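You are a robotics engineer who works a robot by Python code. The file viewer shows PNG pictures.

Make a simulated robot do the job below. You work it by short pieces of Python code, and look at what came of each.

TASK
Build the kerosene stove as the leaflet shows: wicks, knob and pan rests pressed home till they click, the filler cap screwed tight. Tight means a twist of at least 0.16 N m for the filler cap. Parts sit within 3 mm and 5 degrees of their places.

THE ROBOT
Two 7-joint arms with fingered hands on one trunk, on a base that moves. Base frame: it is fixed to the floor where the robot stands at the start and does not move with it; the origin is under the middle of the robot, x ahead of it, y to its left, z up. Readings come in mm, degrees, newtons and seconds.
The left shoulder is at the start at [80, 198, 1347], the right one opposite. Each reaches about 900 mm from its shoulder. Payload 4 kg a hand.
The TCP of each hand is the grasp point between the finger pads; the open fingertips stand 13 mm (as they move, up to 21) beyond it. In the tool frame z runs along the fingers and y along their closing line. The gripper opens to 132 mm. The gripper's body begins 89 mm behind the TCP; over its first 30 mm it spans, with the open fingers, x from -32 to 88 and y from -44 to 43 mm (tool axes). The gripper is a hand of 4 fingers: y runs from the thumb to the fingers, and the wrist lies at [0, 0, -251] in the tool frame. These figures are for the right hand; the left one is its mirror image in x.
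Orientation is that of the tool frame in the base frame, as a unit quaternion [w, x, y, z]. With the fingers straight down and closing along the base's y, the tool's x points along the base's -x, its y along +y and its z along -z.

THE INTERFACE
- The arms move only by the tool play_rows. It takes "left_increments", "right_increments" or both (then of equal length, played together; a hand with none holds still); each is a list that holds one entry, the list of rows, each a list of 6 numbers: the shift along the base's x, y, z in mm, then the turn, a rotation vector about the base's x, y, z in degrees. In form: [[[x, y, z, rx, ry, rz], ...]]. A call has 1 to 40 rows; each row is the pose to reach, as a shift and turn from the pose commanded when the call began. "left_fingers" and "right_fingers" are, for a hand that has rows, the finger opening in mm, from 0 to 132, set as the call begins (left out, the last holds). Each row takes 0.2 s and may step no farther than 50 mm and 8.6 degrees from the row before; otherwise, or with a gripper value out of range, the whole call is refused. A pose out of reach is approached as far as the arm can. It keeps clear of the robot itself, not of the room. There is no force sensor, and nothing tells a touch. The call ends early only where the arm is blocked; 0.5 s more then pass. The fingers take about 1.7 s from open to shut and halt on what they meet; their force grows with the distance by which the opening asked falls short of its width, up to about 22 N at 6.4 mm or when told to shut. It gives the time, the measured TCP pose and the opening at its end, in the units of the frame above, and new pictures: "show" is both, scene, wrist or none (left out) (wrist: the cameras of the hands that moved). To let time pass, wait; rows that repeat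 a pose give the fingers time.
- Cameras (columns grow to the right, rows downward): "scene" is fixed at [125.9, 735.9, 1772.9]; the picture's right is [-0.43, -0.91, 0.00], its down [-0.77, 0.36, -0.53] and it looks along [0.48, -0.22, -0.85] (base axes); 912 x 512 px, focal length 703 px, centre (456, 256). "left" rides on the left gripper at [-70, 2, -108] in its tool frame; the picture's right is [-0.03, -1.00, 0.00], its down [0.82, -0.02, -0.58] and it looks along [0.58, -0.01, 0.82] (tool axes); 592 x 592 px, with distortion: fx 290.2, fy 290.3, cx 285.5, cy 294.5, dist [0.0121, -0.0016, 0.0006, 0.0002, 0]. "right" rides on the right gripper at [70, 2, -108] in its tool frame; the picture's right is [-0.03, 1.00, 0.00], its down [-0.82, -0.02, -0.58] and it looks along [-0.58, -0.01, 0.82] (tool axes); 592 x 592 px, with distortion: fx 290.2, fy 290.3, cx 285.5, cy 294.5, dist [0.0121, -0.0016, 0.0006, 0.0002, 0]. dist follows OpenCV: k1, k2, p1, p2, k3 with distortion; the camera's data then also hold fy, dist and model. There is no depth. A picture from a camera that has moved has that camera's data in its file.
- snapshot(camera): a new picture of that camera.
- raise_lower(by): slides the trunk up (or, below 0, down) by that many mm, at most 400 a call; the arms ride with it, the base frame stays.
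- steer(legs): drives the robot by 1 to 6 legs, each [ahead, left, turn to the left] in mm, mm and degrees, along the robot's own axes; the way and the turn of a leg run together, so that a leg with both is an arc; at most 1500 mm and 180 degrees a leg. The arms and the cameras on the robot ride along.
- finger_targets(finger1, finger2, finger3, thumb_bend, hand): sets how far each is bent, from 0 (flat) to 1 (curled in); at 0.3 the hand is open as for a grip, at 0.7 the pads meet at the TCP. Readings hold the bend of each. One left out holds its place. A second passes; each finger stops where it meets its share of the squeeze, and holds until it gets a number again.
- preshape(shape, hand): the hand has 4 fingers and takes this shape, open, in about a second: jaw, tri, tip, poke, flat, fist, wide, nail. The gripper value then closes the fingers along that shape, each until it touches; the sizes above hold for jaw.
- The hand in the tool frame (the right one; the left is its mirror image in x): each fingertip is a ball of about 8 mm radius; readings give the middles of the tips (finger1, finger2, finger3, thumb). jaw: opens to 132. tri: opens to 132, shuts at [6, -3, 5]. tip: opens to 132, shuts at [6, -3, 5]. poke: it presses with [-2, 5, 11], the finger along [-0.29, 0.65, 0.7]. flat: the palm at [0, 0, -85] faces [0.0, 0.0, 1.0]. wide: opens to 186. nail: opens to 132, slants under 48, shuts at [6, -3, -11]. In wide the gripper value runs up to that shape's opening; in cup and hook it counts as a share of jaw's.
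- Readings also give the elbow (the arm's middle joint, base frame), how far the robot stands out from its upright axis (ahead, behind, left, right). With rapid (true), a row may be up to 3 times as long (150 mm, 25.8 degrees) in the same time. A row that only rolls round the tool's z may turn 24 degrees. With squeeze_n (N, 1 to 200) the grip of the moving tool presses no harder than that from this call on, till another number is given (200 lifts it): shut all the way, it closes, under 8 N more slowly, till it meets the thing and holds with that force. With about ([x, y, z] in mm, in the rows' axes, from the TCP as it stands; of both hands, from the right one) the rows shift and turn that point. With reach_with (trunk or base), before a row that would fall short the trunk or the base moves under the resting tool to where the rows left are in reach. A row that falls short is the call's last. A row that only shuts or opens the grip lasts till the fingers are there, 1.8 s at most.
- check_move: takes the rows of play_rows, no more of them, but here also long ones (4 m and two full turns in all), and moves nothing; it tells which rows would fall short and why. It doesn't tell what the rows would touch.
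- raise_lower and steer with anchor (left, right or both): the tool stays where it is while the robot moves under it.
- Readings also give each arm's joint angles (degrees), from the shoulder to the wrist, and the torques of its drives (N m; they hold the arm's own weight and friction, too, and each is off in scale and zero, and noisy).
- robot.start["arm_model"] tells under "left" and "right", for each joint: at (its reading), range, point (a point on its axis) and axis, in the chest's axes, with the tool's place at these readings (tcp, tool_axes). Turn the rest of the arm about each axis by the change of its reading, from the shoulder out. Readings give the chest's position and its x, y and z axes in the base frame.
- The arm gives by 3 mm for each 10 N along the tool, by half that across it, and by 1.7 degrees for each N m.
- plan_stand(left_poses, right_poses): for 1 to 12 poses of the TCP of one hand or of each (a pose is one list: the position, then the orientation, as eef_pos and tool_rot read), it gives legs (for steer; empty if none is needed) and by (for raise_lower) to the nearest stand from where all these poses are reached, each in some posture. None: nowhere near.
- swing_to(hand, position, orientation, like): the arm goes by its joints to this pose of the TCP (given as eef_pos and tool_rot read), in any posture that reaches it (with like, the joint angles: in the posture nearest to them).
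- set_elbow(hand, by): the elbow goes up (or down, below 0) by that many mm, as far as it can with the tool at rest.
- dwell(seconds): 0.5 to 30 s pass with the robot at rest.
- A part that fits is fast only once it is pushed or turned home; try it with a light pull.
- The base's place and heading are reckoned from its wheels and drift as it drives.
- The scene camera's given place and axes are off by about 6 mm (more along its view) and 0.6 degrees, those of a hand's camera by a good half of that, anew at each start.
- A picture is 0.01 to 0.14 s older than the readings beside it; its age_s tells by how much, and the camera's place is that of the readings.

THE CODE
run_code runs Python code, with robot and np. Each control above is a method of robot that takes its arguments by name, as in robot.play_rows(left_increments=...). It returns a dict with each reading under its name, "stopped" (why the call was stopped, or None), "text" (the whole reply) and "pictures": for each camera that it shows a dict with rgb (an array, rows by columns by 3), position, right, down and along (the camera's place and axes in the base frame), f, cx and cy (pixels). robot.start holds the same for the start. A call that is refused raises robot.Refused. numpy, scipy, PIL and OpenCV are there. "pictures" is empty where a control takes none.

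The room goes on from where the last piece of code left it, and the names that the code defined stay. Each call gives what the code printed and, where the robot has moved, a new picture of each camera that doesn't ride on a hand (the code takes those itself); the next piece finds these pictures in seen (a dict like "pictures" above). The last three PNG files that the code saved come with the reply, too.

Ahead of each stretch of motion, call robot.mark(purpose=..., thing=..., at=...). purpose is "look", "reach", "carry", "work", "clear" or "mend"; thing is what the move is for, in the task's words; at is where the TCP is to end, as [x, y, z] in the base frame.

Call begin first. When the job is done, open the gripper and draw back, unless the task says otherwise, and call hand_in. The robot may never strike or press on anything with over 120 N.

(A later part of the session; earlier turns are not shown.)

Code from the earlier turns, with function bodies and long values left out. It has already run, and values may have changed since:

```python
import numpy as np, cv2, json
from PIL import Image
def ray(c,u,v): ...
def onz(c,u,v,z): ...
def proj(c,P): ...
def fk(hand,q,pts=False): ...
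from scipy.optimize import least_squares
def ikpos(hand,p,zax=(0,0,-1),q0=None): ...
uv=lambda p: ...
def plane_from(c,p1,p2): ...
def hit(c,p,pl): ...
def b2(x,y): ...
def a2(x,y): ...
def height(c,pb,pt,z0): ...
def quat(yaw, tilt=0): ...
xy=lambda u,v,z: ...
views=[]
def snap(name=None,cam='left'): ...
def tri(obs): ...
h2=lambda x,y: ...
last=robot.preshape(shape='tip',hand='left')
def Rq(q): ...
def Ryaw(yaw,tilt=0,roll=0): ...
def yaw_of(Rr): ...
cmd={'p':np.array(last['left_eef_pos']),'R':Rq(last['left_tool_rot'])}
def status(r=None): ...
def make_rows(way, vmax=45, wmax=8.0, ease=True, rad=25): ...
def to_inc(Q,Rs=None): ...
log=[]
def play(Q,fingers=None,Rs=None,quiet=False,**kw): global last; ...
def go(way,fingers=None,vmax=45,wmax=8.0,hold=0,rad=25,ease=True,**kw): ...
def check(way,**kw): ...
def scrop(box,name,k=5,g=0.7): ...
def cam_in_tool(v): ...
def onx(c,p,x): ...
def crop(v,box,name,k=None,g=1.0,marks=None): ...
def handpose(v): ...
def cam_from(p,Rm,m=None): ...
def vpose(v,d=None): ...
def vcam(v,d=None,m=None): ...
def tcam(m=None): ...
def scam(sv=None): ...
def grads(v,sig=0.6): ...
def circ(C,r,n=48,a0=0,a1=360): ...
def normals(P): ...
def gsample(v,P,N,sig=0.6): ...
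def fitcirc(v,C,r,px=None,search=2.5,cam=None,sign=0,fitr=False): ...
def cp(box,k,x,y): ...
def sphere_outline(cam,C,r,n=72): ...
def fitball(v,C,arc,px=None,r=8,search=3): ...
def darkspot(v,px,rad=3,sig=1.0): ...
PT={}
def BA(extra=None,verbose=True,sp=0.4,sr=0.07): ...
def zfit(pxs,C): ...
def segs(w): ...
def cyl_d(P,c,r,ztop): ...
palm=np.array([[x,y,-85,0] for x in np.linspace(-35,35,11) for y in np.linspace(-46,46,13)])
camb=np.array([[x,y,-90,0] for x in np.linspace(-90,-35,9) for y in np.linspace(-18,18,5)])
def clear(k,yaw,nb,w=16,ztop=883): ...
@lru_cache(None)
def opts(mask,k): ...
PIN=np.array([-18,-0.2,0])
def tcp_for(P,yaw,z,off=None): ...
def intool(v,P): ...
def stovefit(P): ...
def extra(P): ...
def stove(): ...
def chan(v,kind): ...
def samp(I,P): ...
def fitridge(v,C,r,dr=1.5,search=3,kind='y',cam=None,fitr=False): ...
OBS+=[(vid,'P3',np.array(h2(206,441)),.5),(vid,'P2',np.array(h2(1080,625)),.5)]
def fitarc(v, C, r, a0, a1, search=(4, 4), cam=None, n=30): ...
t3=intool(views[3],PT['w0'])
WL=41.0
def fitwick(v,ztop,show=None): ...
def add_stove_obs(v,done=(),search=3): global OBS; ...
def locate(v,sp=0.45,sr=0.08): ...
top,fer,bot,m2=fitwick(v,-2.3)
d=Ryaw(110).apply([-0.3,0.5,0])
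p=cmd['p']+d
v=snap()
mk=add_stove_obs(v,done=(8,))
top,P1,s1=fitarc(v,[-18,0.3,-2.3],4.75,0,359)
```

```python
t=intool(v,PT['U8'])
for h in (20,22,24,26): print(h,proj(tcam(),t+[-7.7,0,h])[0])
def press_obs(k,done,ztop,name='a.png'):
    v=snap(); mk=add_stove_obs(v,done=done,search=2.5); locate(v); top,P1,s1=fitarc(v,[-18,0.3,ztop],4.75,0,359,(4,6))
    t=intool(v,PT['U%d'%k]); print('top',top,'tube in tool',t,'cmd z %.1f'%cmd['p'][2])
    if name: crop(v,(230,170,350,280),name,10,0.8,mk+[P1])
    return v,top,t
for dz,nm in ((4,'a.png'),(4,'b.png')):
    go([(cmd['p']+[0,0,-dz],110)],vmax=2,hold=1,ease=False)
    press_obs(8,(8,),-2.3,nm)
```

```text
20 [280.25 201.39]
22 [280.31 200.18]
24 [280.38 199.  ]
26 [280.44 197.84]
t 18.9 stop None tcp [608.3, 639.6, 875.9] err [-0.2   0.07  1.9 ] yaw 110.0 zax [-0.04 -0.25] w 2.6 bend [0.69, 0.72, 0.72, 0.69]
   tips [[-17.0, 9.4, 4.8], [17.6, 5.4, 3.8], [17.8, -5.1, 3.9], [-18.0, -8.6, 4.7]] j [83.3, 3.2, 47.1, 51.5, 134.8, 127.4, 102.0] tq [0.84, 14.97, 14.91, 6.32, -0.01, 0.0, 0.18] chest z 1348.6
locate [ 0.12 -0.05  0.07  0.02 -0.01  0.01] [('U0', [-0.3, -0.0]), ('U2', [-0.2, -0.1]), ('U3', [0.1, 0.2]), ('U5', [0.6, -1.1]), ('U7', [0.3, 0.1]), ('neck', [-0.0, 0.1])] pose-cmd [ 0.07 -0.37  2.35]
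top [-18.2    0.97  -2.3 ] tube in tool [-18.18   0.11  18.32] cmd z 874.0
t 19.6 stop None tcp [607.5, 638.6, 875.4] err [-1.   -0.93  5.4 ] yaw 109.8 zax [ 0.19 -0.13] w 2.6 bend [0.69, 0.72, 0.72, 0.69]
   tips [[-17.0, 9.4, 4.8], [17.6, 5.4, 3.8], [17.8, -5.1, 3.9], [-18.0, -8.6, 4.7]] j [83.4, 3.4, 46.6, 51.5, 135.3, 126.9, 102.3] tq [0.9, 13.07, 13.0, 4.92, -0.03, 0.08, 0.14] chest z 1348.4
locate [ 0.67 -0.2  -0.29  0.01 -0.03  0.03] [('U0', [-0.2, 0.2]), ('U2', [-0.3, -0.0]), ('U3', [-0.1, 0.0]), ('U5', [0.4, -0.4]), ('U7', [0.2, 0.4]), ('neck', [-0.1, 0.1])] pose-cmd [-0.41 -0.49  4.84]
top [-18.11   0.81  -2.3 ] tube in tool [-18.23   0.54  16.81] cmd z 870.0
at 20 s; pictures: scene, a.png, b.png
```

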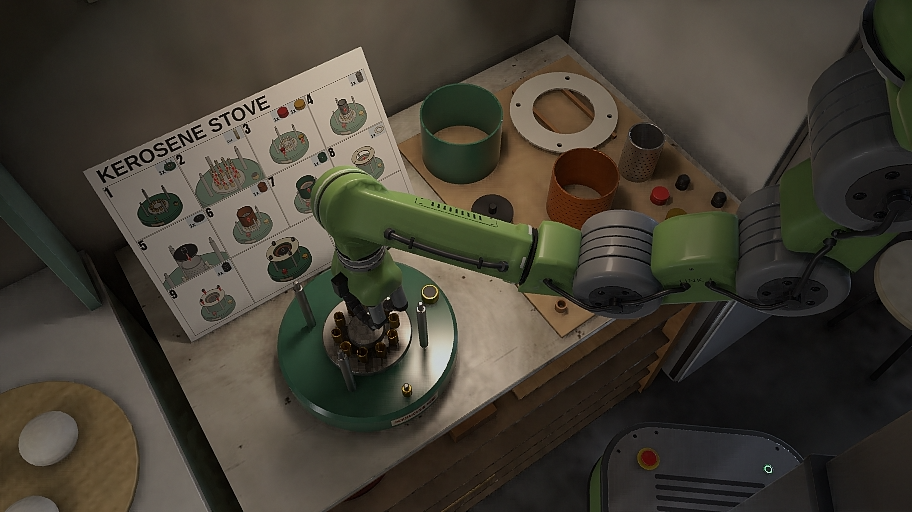

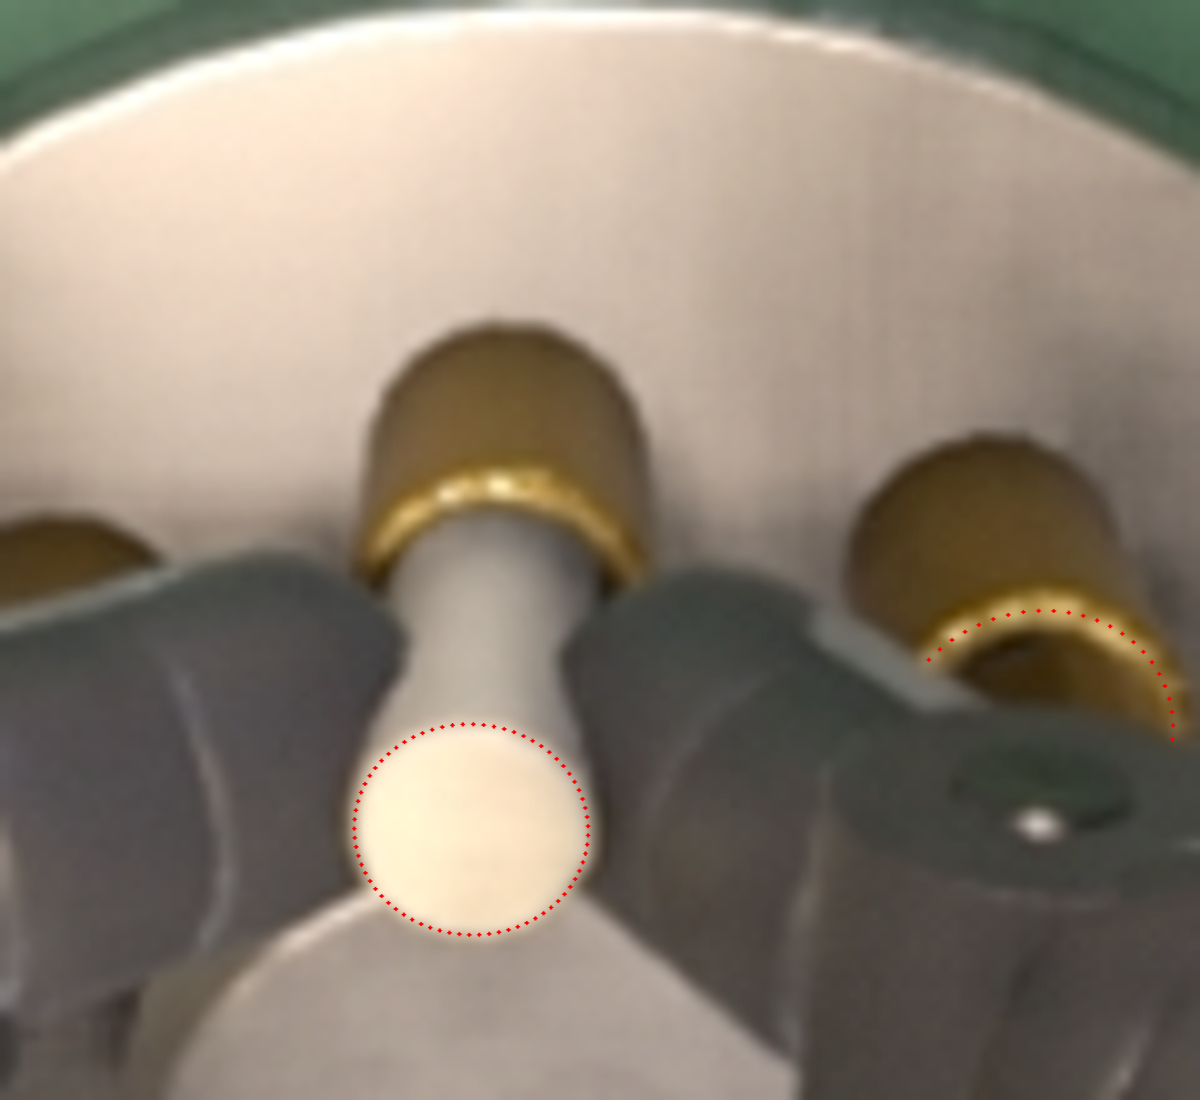

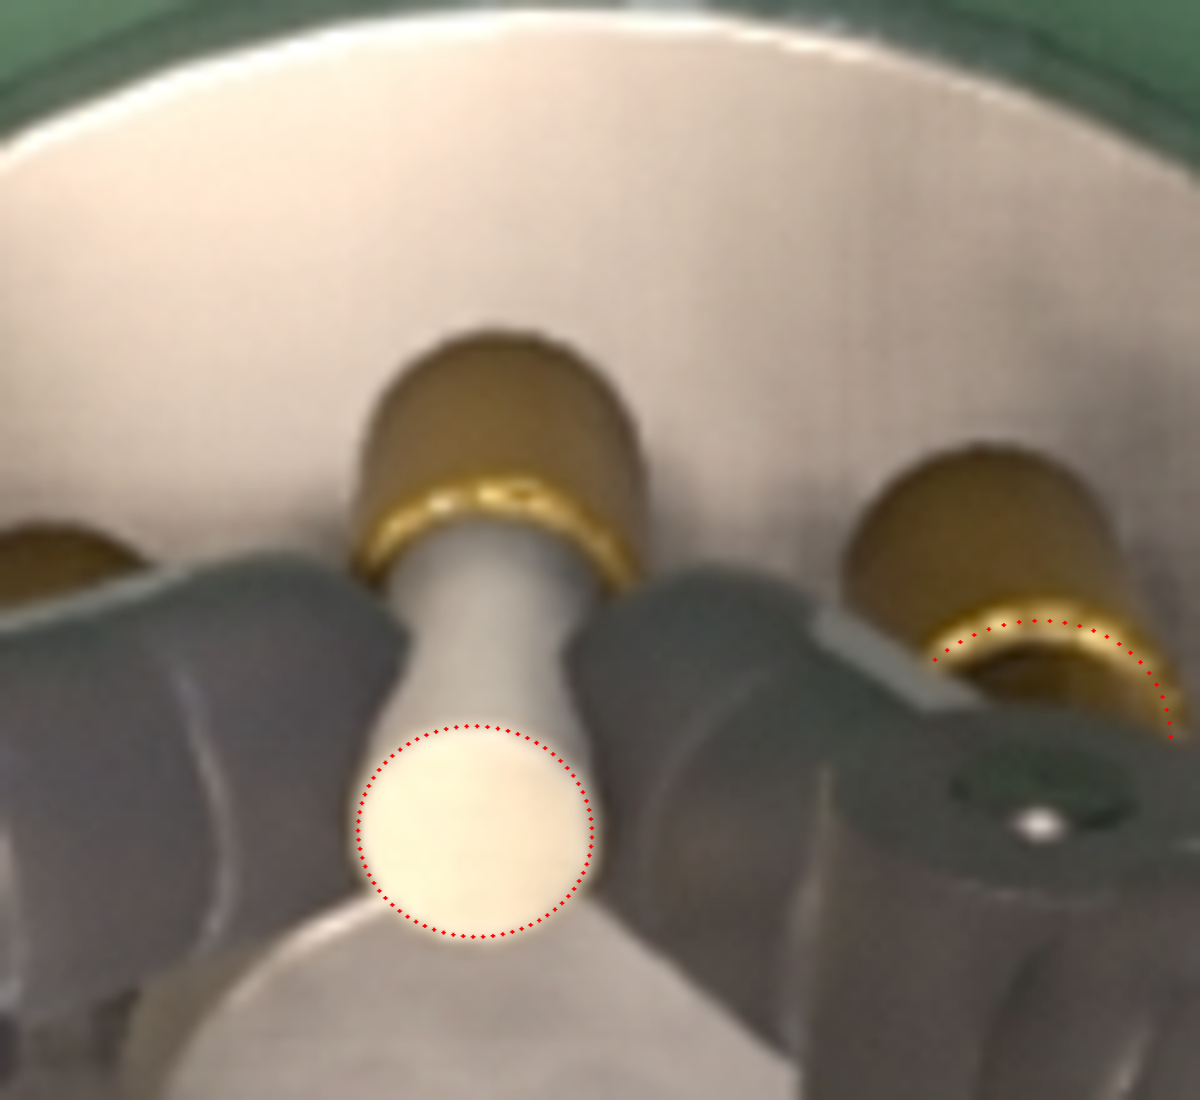

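```python
def lever(r=None):
    r=r or last; q=np.array(r['left_joint angles']); T,A,P=fk('left',q,True); J=[]
    for i in (1,2,3):
        dq=q.copy(); dq[i]+=0.01; T2,A2=fk('left',dq); J.append(((T2+A2@PIN)-(T+A@PIN))[2]/np.radians(0.01)/1000)
    return np.array(J)
def force(ref,r=None):
    r=r or last; J=lever(r); d=np.array(ref['left_joint torques'][1:4])-np.array(r['left_joint torques'][1:4]); return d/J,(d@J)/(J@J)
ref=log[-3]; print(lever(),force(ref))
for dz,nm in ((3.5,'a.png'),(3.5,'b.png')):
    go([(cmd['p']+[0,0,-dz],110)],vmax=2,hold=1,ease=False)
    press_obs(8,(8,),-2.3,nm); print('force',force(ref))
```

```text
[0.46 0.45 0.3 ] (array([7.44, 7.36, 7.09]), np.float64(7.349229837588055))
t 20.4 stop None tcp [607.8, 639.1, 873.7] err [-0.7  -0.43  7.2 ] yaw 109.9 zax [ 0.47 -0.33] w 3.0 bend [0.69, 0.72, 0.72, 0.69]
   tips [[-17.0, 9.4, 4.8], [17.6, 5.4, 3.8], [17.8, -5.1, 3.9], [-18.0, -8.6, 4.7]] j [83.5, 3.7, 46.2, 51.4, 135.7, 126.6, 102.4] tq [0.67, 11.27, 10.46, 3.51, -0.16, -0.36, 0.09] chest z 1349.5
locate [ 0.63 -0.11 -0.06 -0.   -0.01 -0.03] [('U0', [-0.1, 0.2]), ('U2', [-0.3, -0.1]), ('U3', [0.0, 0.0]), ('U5', [0.5, -0.3]), ('neck', [0.0, 0.0])] pose-cmd [-0.43 -0.37  7.72]
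top [-17.8    0.68  -2.3 ] tube in tool [-18.28   0.47  16.27] cmd z 866.5
force (array([11.35, 13.04, 11.85]), np.float64(12.118465712274842))
t 21.1 stop None tcp [607.8, 639.1, 873.2] err [-0.7  -0.43 10.2 ] yaw 109.9 zax [ 0.47 -0.33] w 2.9 bend [0.69, 0.72, 0.72, 0.69]
   tips [[-17.0, 9.4, 4.8], [17.6, 5.4, 3.8], [17.8, -5.1, 3.9], [-19.6, -9.6, 5.0]] j [83.5, 3.9, 45.8, 51.4, 136.1, 126.2, 102.5] tq [0.94, 9.37, 7.83, 2.13, -0.21, -0.58, 0.2] chest z 1349.4
locate [ 0.12 -0.16 -0.36 -0.   -0.   -0.02] [('U0', [-0.3, -0.0]), ('U2', [-0.1, -0.1]), ('U3', [0.1, 0.0]), ('U5', [0.3, -0.3]), ('neck', [0.0, 0.1])] pose-cmd [-0.31 -0.26 10.56]
top [-17.62   0.6   -2.3 ] tube in tool [-18.34   0.34  15.62] cmd z 863.0
force (array([15.48, 18.91, 16.49]), np.float64(17.03514660983459))
at 21 s; pictures: scene, a.png, b.png
```

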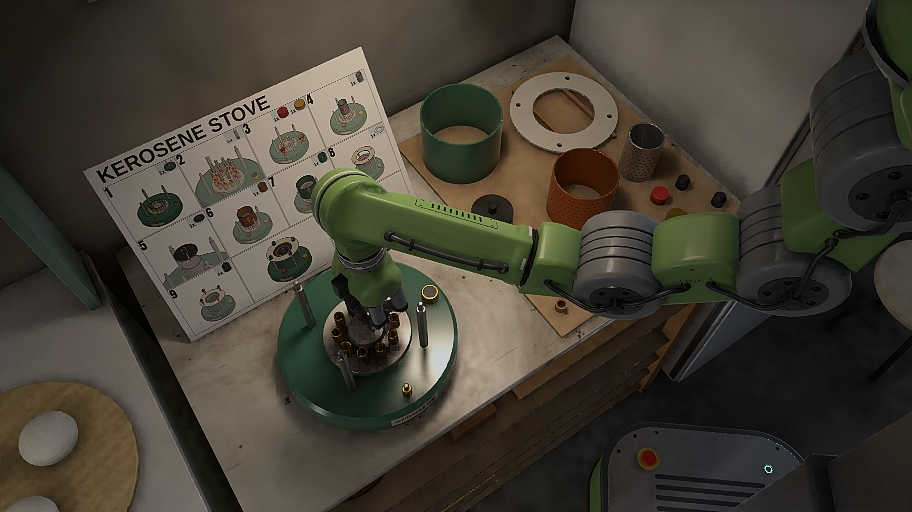

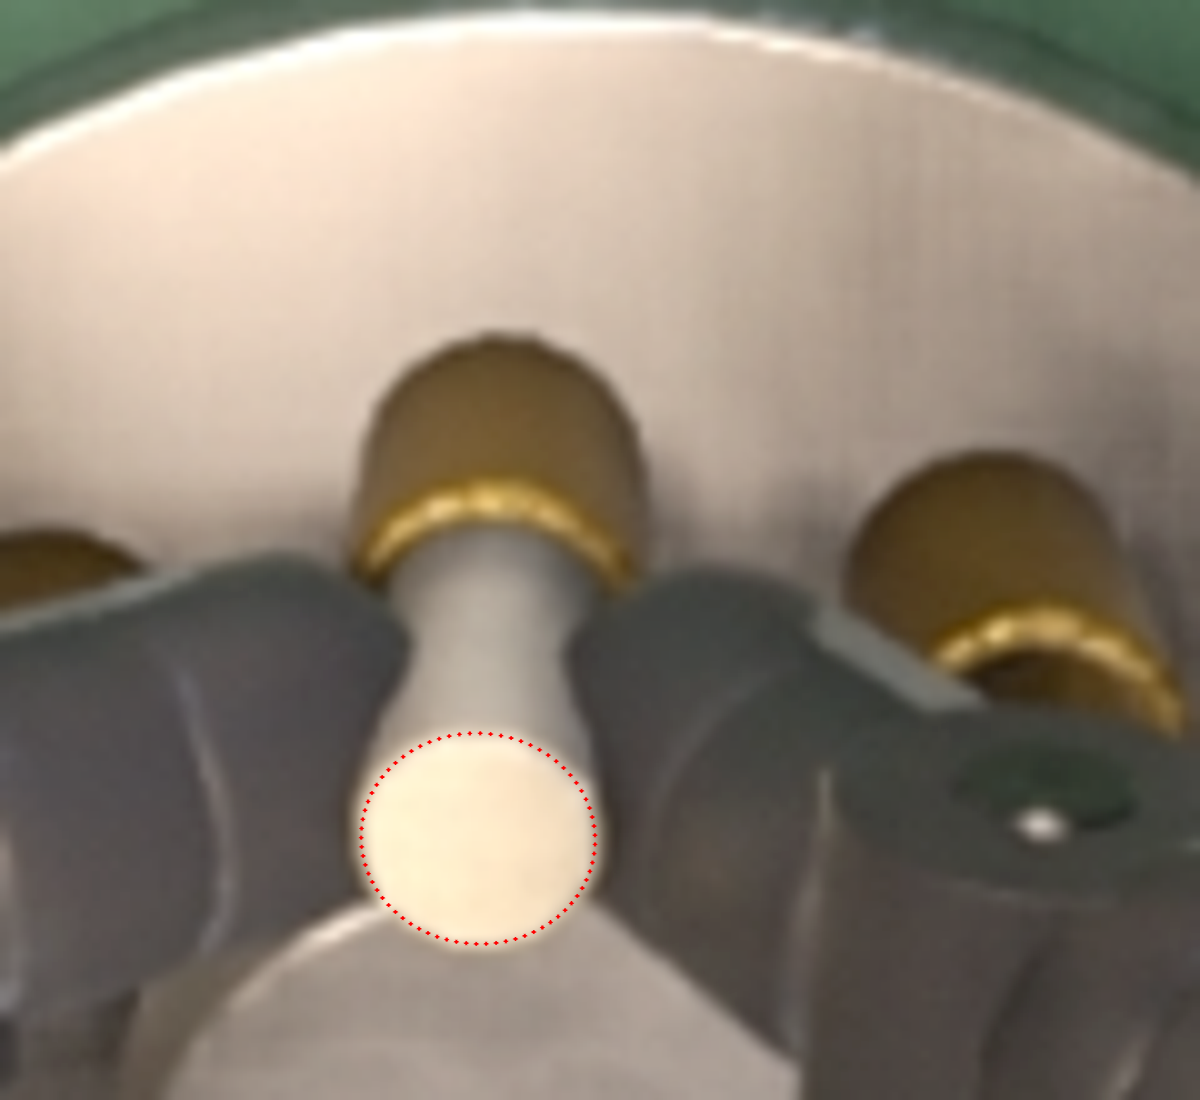

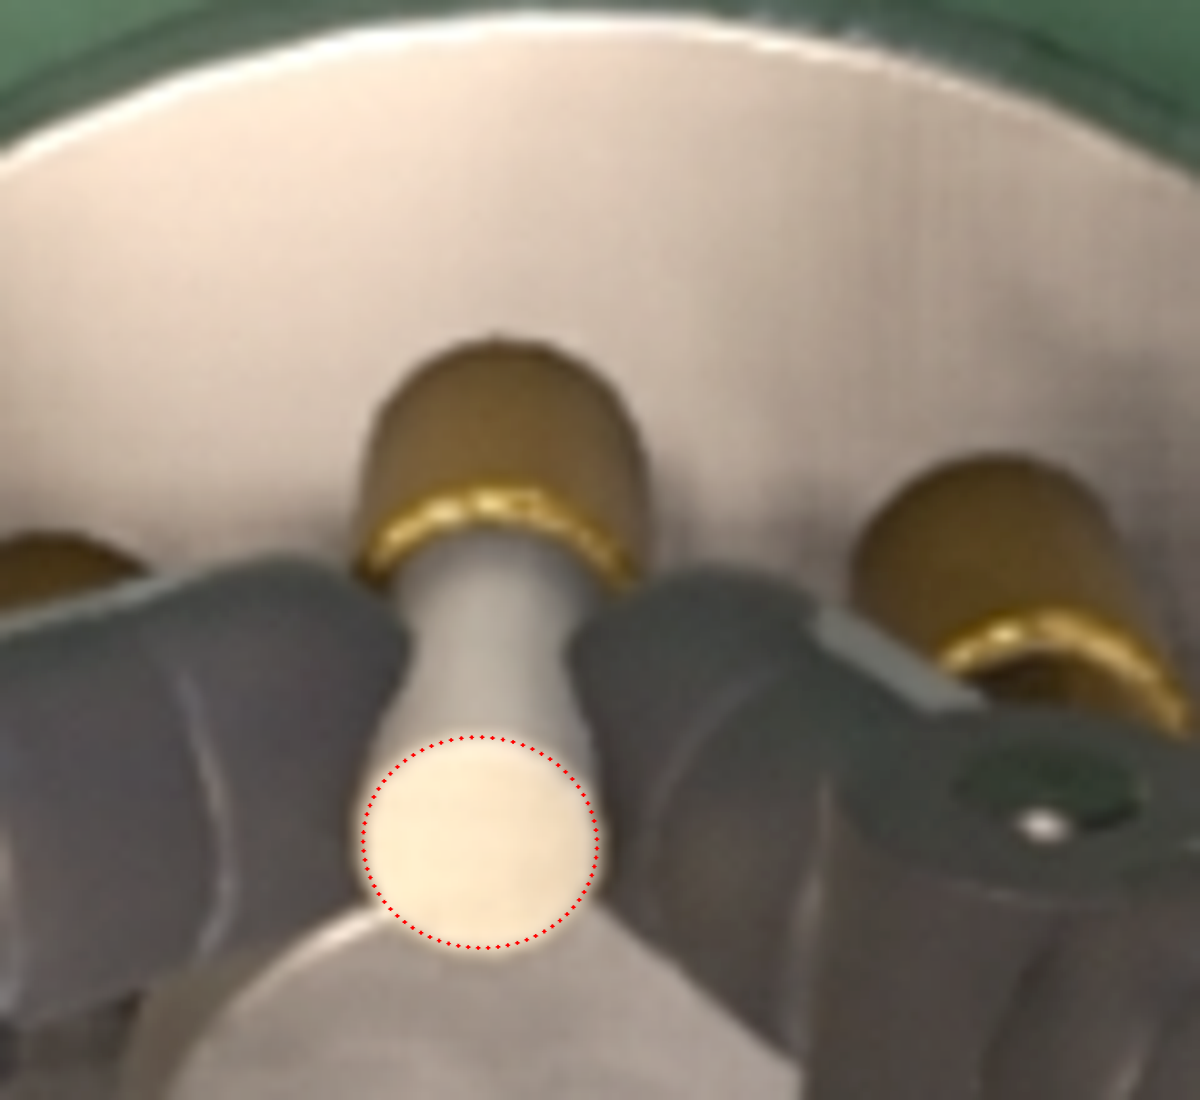

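```python
go([(np.r_[cmd['p'][:2],878.5],110)],vmax=6,hold=1,ease=False)
press_obs(8,(8,),-2.3,'a.png'); print('force',force(ref))
```

```text
t 22.3 stop None tcp [607.9, 640.5, 879.0] err [-0.6   0.97  0.5 ] yaw 110.0 zax [ 0.12 -0.23] w 2.6 bend [0.69, 0.72, 0.72, 0.69]
   tips [[-17.0, 9.4, 4.8], [17.6, 5.4, 3.8], [17.8, -5.1, 3.9], [-18.5, -10.0, 4.9]] j [83.3, 3.1, 47.5, 51.7, 134.3, 128.3, 101.5] tq [1.27, 17.29, 15.9, 6.35, -0.13, 0.04, 0.12] chest z 1350.0
locate [ 0.53 -0.28 -0.29 -0.01 -0.01  0.01] [('U0', [-0.3, -0.1]), ('U2', [-0.2, -0.2]), ('U3', [-0.1, -0.0]), ('U5', [0.7, -0.4]), ('U7', [0.2, 0.2]), ('neck', [-0.1, 0.0])] pose-cmd [-0.25  0.08  1.35]
top [-18.18   0.93  -2.3 ] tube in tool [-18.69   0.22  21.82] cmd z 878.5
force (array([-1.77,  0.89,  2.27]), np.float64(0.01375111165597506))
at 22 s; pictures: scene, a.png
```

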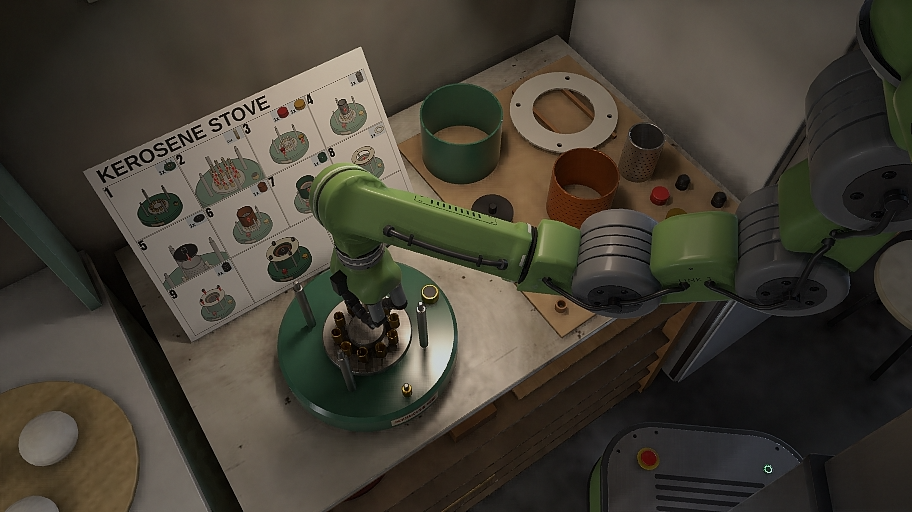

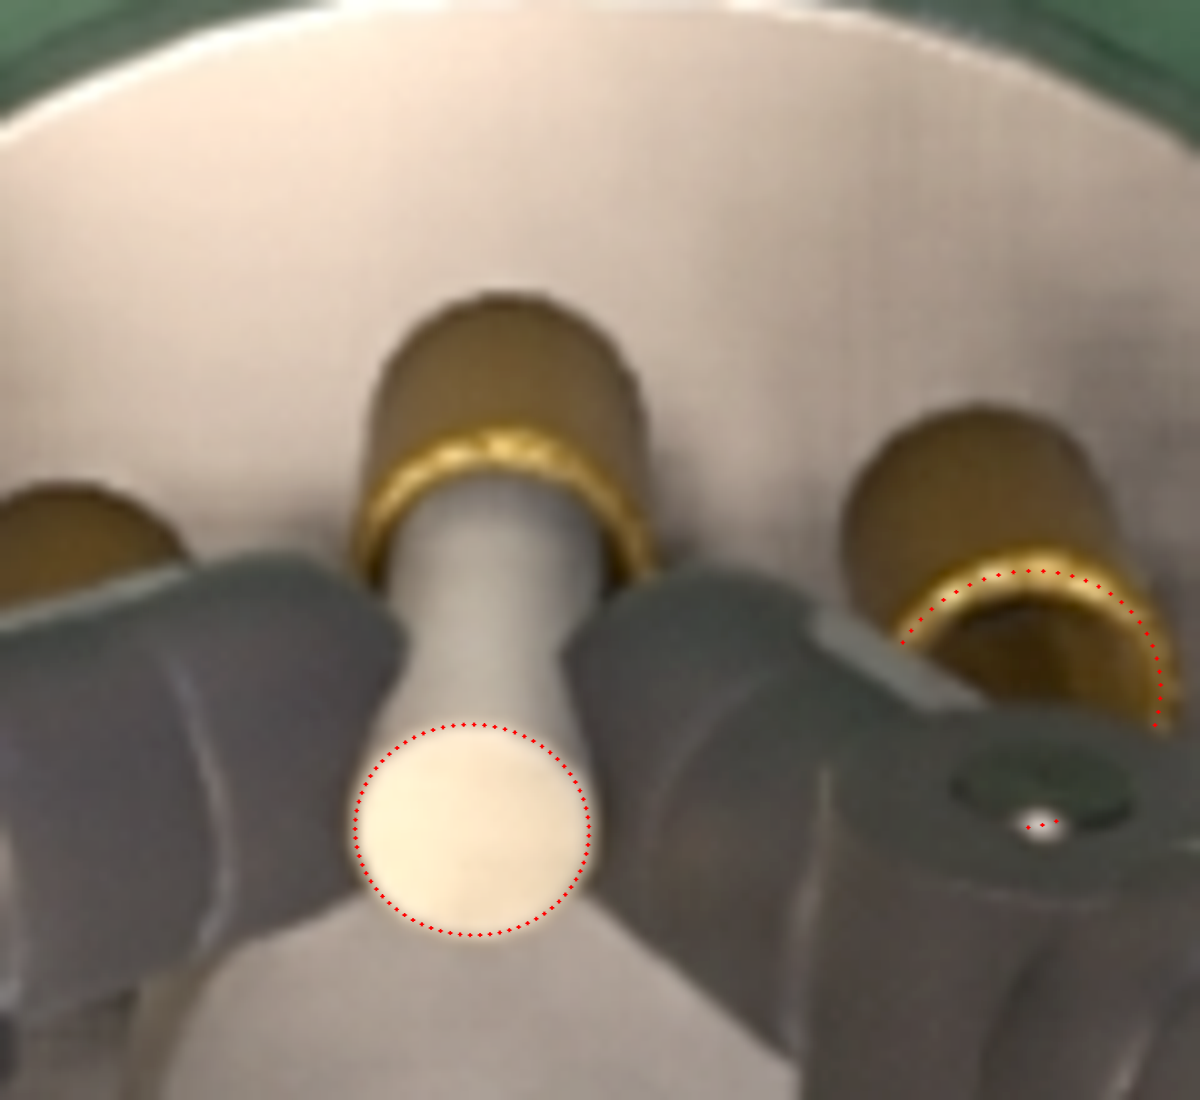

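```python
robot.mark(purpose='mend',thing='first wick: lift clear and press home again',at=[float(cmd['p'][0]),float(cmd['p'][1]),872.])
pxy=cmd['p'][:2].copy()
go([(np.r_[pxy,898.5],110)],vmax=10,hold=1,quiet=True)
v=snap(); mk=add_stove_obs(v); locate(v); top,fer,bot,m2=fitwick(v,-2.7); t=intool(v,PT['U8']); print('tube in tool',t)
crop(v,(230,170,350,280),'a.png',10,0.8,mk+m2)
```

```text
locate [ 0.06 -0.35  0.36 -0.02  0.   -0.04] [('U1', [-0.2, -0.0]), ('U7', [0.1, 0.1]), ('U8', [0.1, 0.1]), ('U9', [-0.2, -0.2]), ('neck', [0.0, -0.1])] pose-cmd [-0.11 -0.02  1.51]
wick top [-18.4    0.91  -2.7 ] fer [-18.43   0.5   27.3 ] bot [-17.99   0.38  38.3 ] sc 19 16 11
tube in tool [-18.5    0.14  41.98]
at 23 s; pictures: scene, a.png
```

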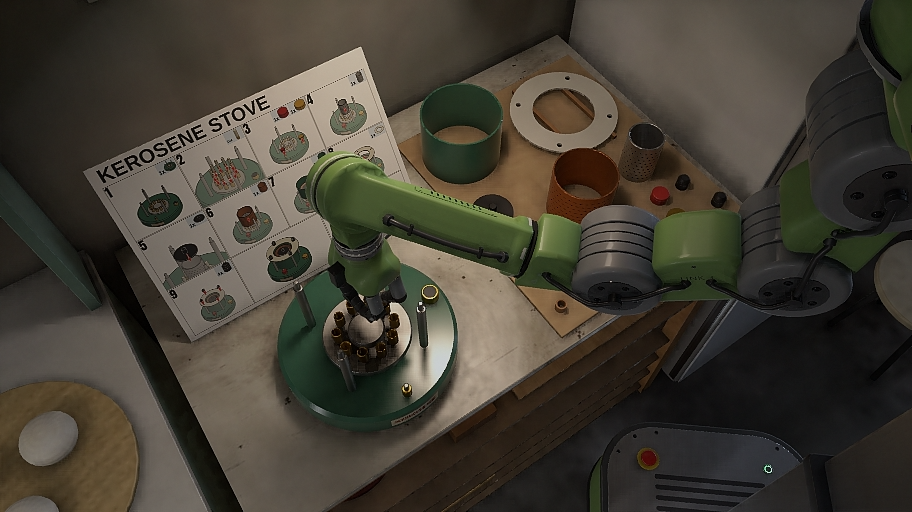

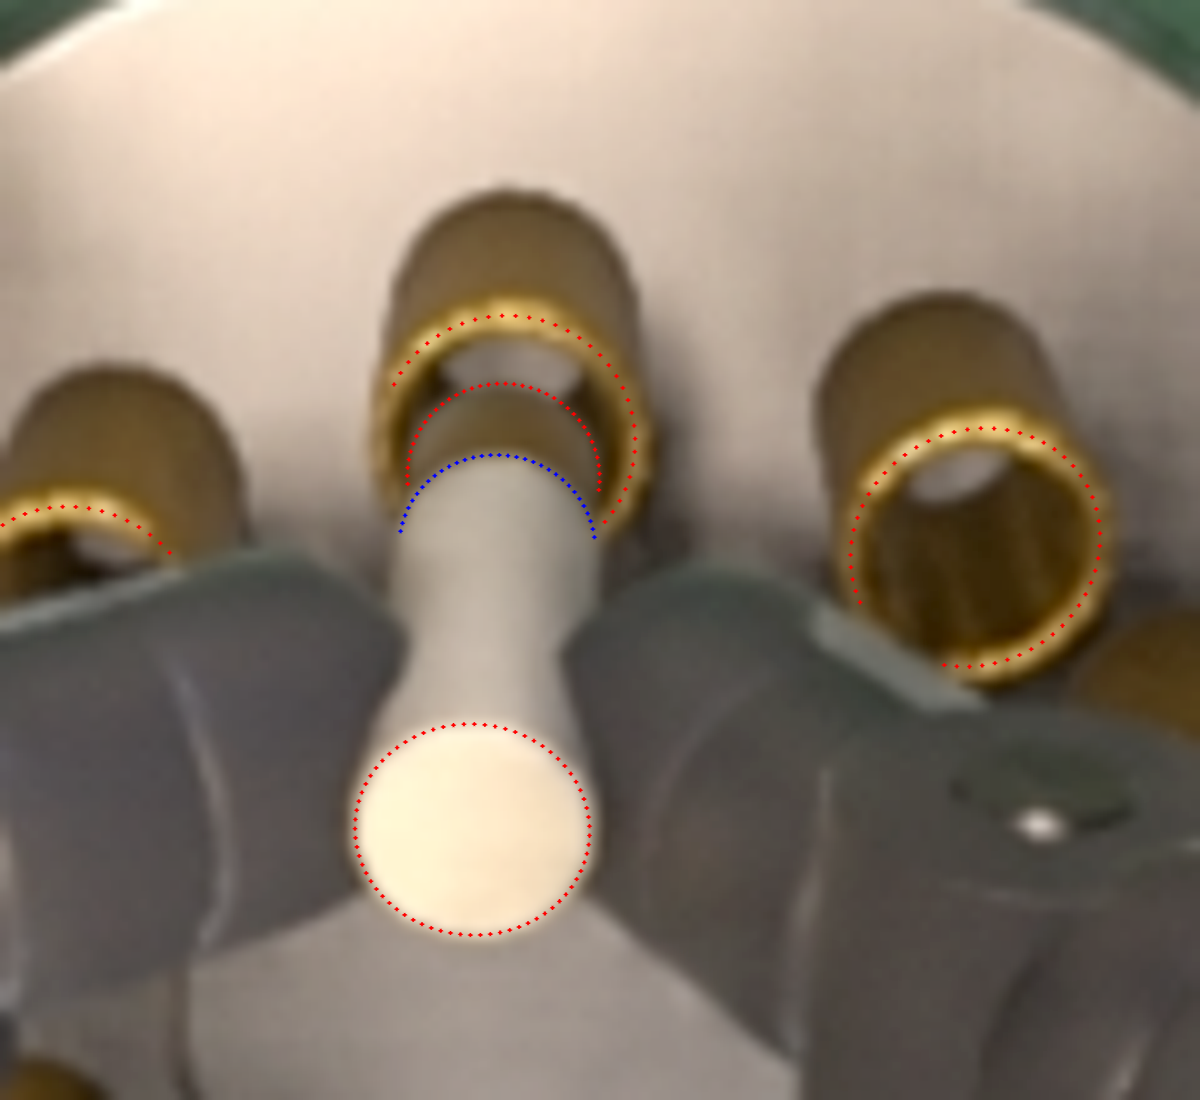

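```python
pxy=pxy+Ryaw(110).apply([-0.3,-0.3,0])[:2]
go([(np.r_[pxy,896],110),(np.r_[pxy,877.5],110)],vmax=7,hold=1,quiet=True,rad=1); ref=log[-1]
rec=[]
def step(z,k=8,done=(8,),ztop=-2.7,yaw=110):
    if z is not None: go([(np.r_[pxy,z],yaw)],vmax=4,hold=1,ease=False,quiet=True)
    import io,contextlib
    with contextlib.redirect_stdout(io.StringIO()): v,top,t=press_obs(k,done,ztop,None)
    F=force(ref); rec.append((cmd['p'][2],v['id']))
    c,fr,P,rr=fitridge(v,PT['U%d'%k],6.7,search=2)
    print('cmd %.1f'%cmd['p'][2],'read %.1f'%last['left_eef_pos'][2],'tube z %.2f'%t[2],'top',top[:2],'F',F[0],'%.1f'%F[1],'rim px',c,'id',v['id'])
for z in (None,876,875,874,873,872,871,869,866,863,860): step(z)
```

```text
cmd 877.5 read 879.1 tube z 20.99 top [-18.49   0.92] F [0. 0. 0.] 0.0 rim px [279.6  230.79] id 15
cmd 876.0 read 877.6 tube z 19.02 top [-18.53   0.91] F [-1.73 -0.04  1.42] -0.5 rim px [279.04 232.85] id 16
cmd 875.0 read 875.7 tube z 18.27 top [-18.36   0.91] F [1.47 2.92 1.22] 2.0 rim px [277.95 232.13] id 17
cmd 874.0 read 874.4 tube z 17.45 top [-18.38   0.75] F [1.14 1.09 2.03] 1.3 rim px [278.12 232.75] id 18
cmd 873.0 read 874.0 tube z 16.86 top [-18.27   0.78] F [1.05 3.47 3.95] 2.5 rim px [277.9  233.11] id 19
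cmd 872.0 read 873.9 tube z 16.76 top [-18.12   0.8 ] F [3.35 6.28 6.11] 5.0 rim px [278.08 233.52] id 20
cmd 871.0 read 874.8 tube z 16.65 top [-18.01   0.78] F [5.79 8.35 7.85] 7.2 rim px [278.24 233.66] id 21
cmd 869.0 read 874.5 tube z 16.51 top [-17.99   0.9 ] F [7.45 9.85 9.24] 8.7 rim px [278.01 233.71] id 22
cmd 866.0 read 873.9 tube z 16.04 top [-17.86   0.77] F [11.12 14.97 12.64] 12.9 rim px [278.44 234.09] id 23
cmd 863.0 read 873.4 tube z 15.47 top [-17.57   0.72] F [15.32 19.74 16.41] 17.3 rim px [278.48 234.34] id 24
cmd 860.0 read 872.4 tube z 15.00 top [-17.46   0.79] F [19.16 23.25 19.78] 20.9 rim px [278.5  234.78] id 25
at 29 s; pictures: scene
```

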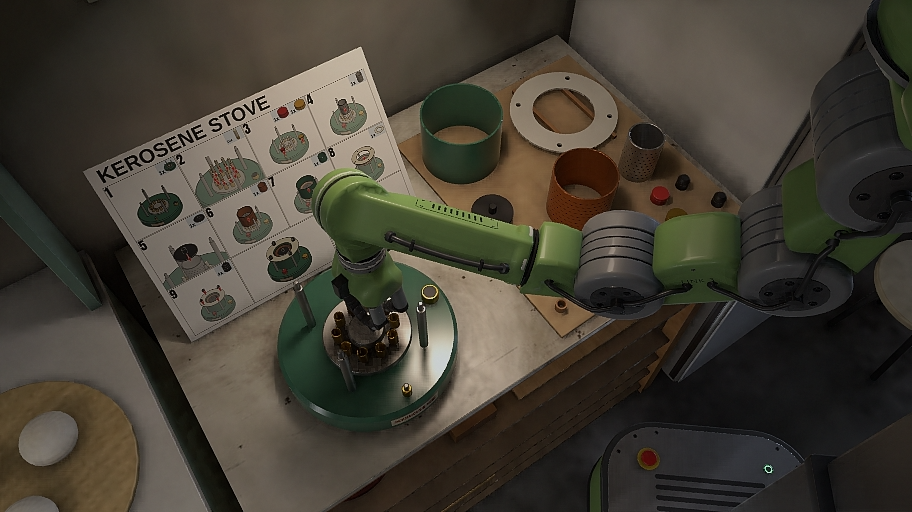

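```python
for z in (871.5,873,874,875): step(z)
```

```text
cmd 871.5 read 874.2 tube z 16.26 top [-17.96   0.65] F [6.   5.56 4.87] 5.6 rim px [278.42 233.82] id 26
cmd 873.0 read 874.4 tube z 16.45 top [-18.     0.66] F [-1.18  2.83  3.65] 1.3 rim px [278.41 233.71] id 27
cmd 874.0 read 874.6 tube z 16.61 top [-18.11   0.67] F [1.29 1.   0.44] 1.0 rim px [278.38 233.46] id 28
cmd 875.0 read 875.1 tube z 16.87 top [-18.27   0.67] F [-1.69 -1.81 -1.18] -1.6 rim px [278.38 233.1 ] id 29
at 32 s; pictures: scene
```

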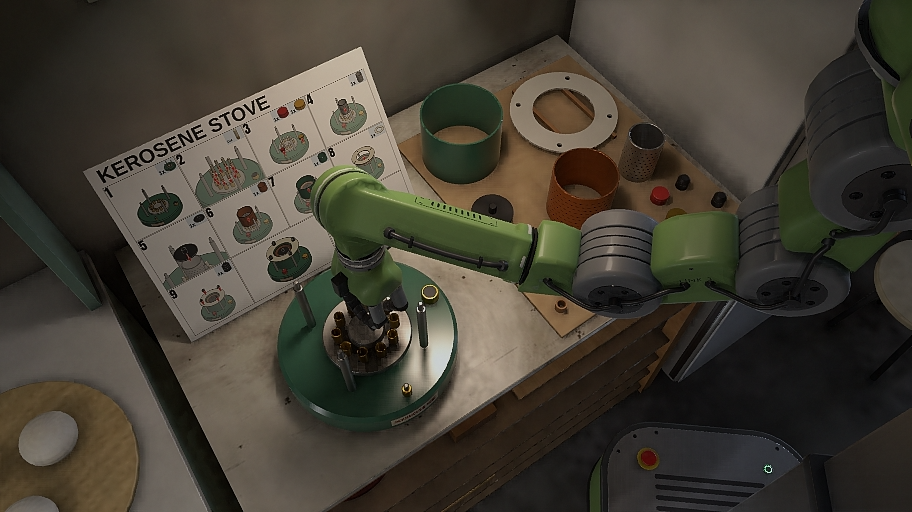

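```python
import io,contextlib
def hush(f,*a,**k):
    with contextlib.redirect_stdout(io.StringIO()): return f(*a,**k)
DONE=[8]; LEFTW=['w%d'%i for i in range(1,10)]
def pick_clear(w,yaw,z=826):
    Rr=Ryaw(yaw); tcp=tcp_for(PT[w],yaw,z); d=99
    obs=[(PT[o],5,829) for o in LEFTW if o!=w]+[(np.array([686,241,0]),52,882),(np.array([663.9,387,0]),11,811),(np.array([607,160,0]),11,811)]
    for wd in (0,22):
        F=np.vstack([segs(wd),palm,camb]); P=tcp+Rr.apply(F[:,:3])
        d=min(d,min((cyl_d(P,c,r_,zt_)-F[:,3]).min() for c,r_,zt_ in obs))
    return d
S=scam(); print('rest1',onz(S,*b2(951,690),811),'orange',onz(S,*b2(744,494),880))
for w in LEFTW: print(w,[round(pick_clear(w,y)) for y in (55,110,85,-5,-95,-110,-80,-55,45)])
robot.mark(purpose='clear',thing='first wick',at=[float(cmd['p'][0]),float(cmd['p'][1]),874.])
play(np.array([np.r_[cmd['p'][:2],874.5,110]]),fingers=17)
v=snap(); crop(v,(200,150,380,330),'a.png',7,0.8)
top,P1,s1=fitarc(v,[-18,0.3,-3],4.75,0,359,(4,6)); mk=add_stove_obs(v,done=DONE); locate(v); print(top,intool(v,PT['U8']))
```

```text
rest1 [600.07 181.84 811.  ] orange [682.51 243.61 880.  ]
w1 [3, 17, 13, 5, -9, -9, -4, -8, 1]
w2 [-5, -8, -9, 5, -9, -9, -3, -9, 0]
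w3 [-5, -8, -9, 5, -9, -9, -3, -9, 0]
w4 [-5, -8, -9, 5, 18, 23, 11, 11, 1]
w5 [16, 28, 27, 5, -9, -9, -3, -9, 12]
w6 [-5, -8, -9, 5, -9, -9, -3, -8, 2]
w7 [-5, -8, -9, -9, -12, -9, -12, -8, -5]
w8 [-12, -12, -12, -11, -12, -12, -12, -12, -12]
w9 [-12, -12, -12, -12, -12, -9, -12, -12, -12]
t 33.1 stop None tcp [607.7, 639.2, 876.3] err [-0.62  0.06  1.8 ] yaw 110.0 zax [-0.04 -0.25] w 16.6 bend [0.65, 0.66, 0.66, 0.65]
   tips [[-18.0, 16.9, 6.5], [17.7, 15.6, 4.8], [17.2, -15.8, 4.8], [-18.4, -16.1, 4.8]] j [83.3, 2.8, 47.7, 51.1, 135.0, 127.2, 102.2] tq [0.83, 16.54, 16.18, 6.62, -0.1, 0.05, 0.13] chest z 1349.0
locate [ 0.22 -0.43 -0.31 -0.01 -0.    0.02] [('U0', [-0.2, -0.1]), ('U2', [-0.0, -0.1]), ('U3', [0.2, -0.1]), ('U5', [0.1, 0.1]), ('neck', [-0.0, 0.0])] pose-cmd [-0.24 -0.39  1.46]
[-18.63   0.9   -3.  ] [-17.95   0.73  17.94]
at 33 s; pictures: scene, a.png
```

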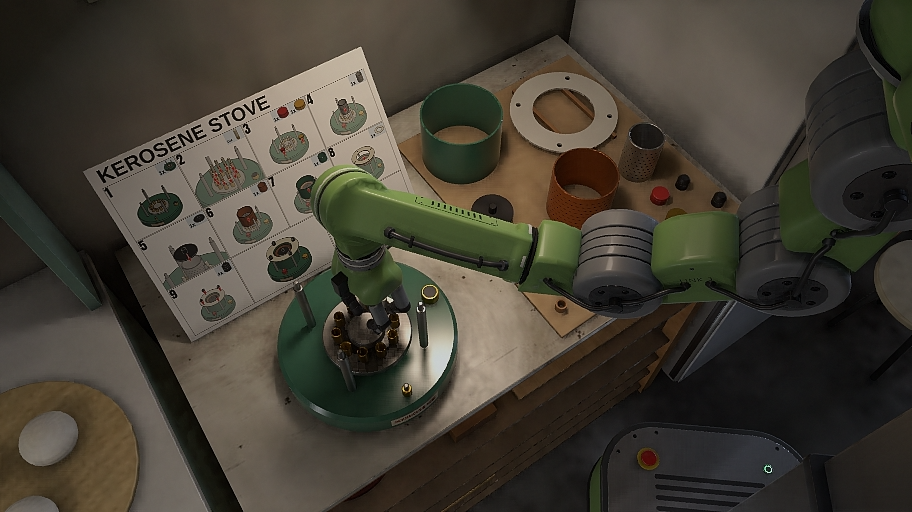

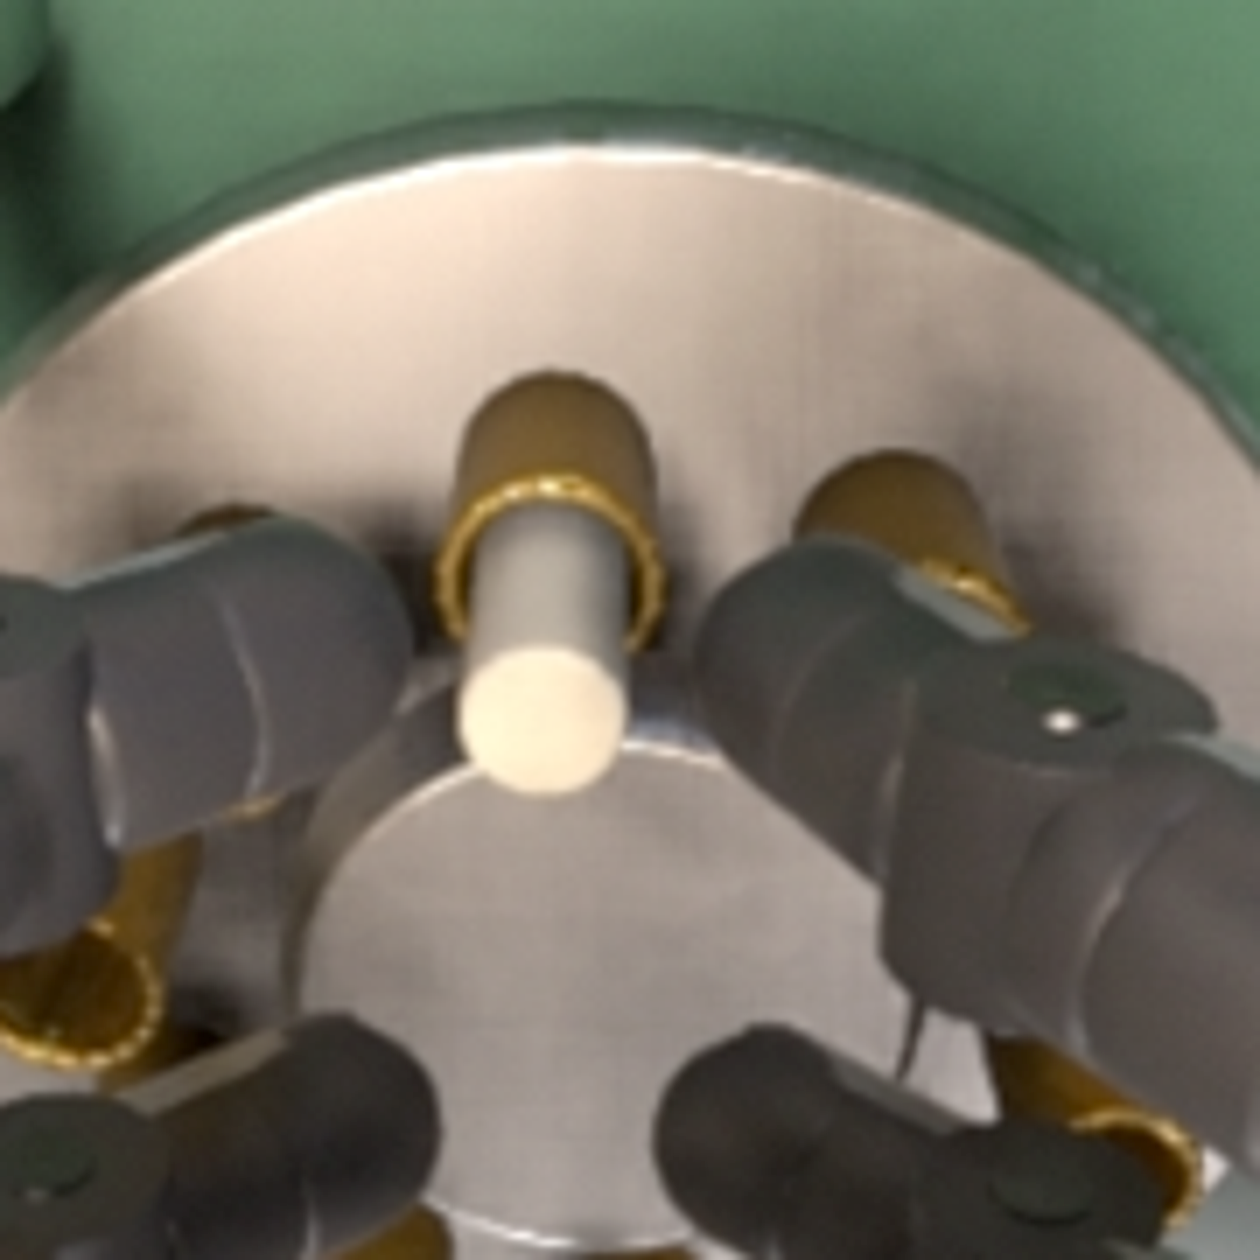

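```python
tc=tcam()
for nm,p,x in (('open22 PIP',(228,570),-30),('DIP',(378,479),-28.5),('tDIP',(716,502),-28),('DIP2',(398,633),8),('tDIP2',(706,641),8),('shut PIP',(268,567),-30),('DIP',(413,481),-28.5),('tDIP',(670,500),-28),('DIP2',(455,634),8),('tDIP2',(655,639),8),('PIP2',(340,737),6),('tPIP2',(757,742),6),('outer',(204,585),-25),('touter',(893,620),-25)):
    print(nm,onx(tc,h2(*p),x))
def segs(w):
    yt=w/2+8; out=[]
    for x in(-18,18):
        for s_ in(-1,1):
            K=np.array([[x,s_*yt,5,8],[x,s_*(yt*0.80+14.5),-16,9.5],[x,s_*(yt*.45+32),-46,12],[x,s_*29,-88,12]])
            for a,b in zip(K[:-1],K[1:]): out+=[a+(b-a)*t for t in np.linspace(0,1,10)]
    return np.array(out)
v=views[-1]; a=Image.fromarray(v['rgb']).resize((1184,1184),Image.BICUBIC).point(lambda t:255*(t/255)**.6); a=np.array(a)
for F in segs(16.6)[::3]:
    if F[2]>-70: cv2.polylines(a,[np.int32(sphere_outline(tc,F[:3],F[3])*2+.5)],True,(255,0,0),1)
Image.fromarray(a).save('a.png')
```

```text
open22 PIP [-30.    41.71 -45.98]
DIP [-28.5   31.63 -14.09]
tDIP [-28.   -27.06 -18.17]
DIP2 [  8.    33.76 -12.06]
tDIP2 [  8.   -32.41 -12.1 ]
shut PIP [-30.    37.06 -45.04]
DIP [-28.5   25.45 -14.47]
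tDIP [-28.   -19.19 -17.91]
DIP2 [  8.    21.64 -11.92]
tDIP2 [  8.   -21.41 -11.88]
PIP2 [  6.    35.79 -42.21]
tPIP2 [  6.   -35.42 -41.26]
outer [-25.    48.19 -42.42]
touter [-25.   -45.87 -46.26]
at 33 s; pictures: a.png
```

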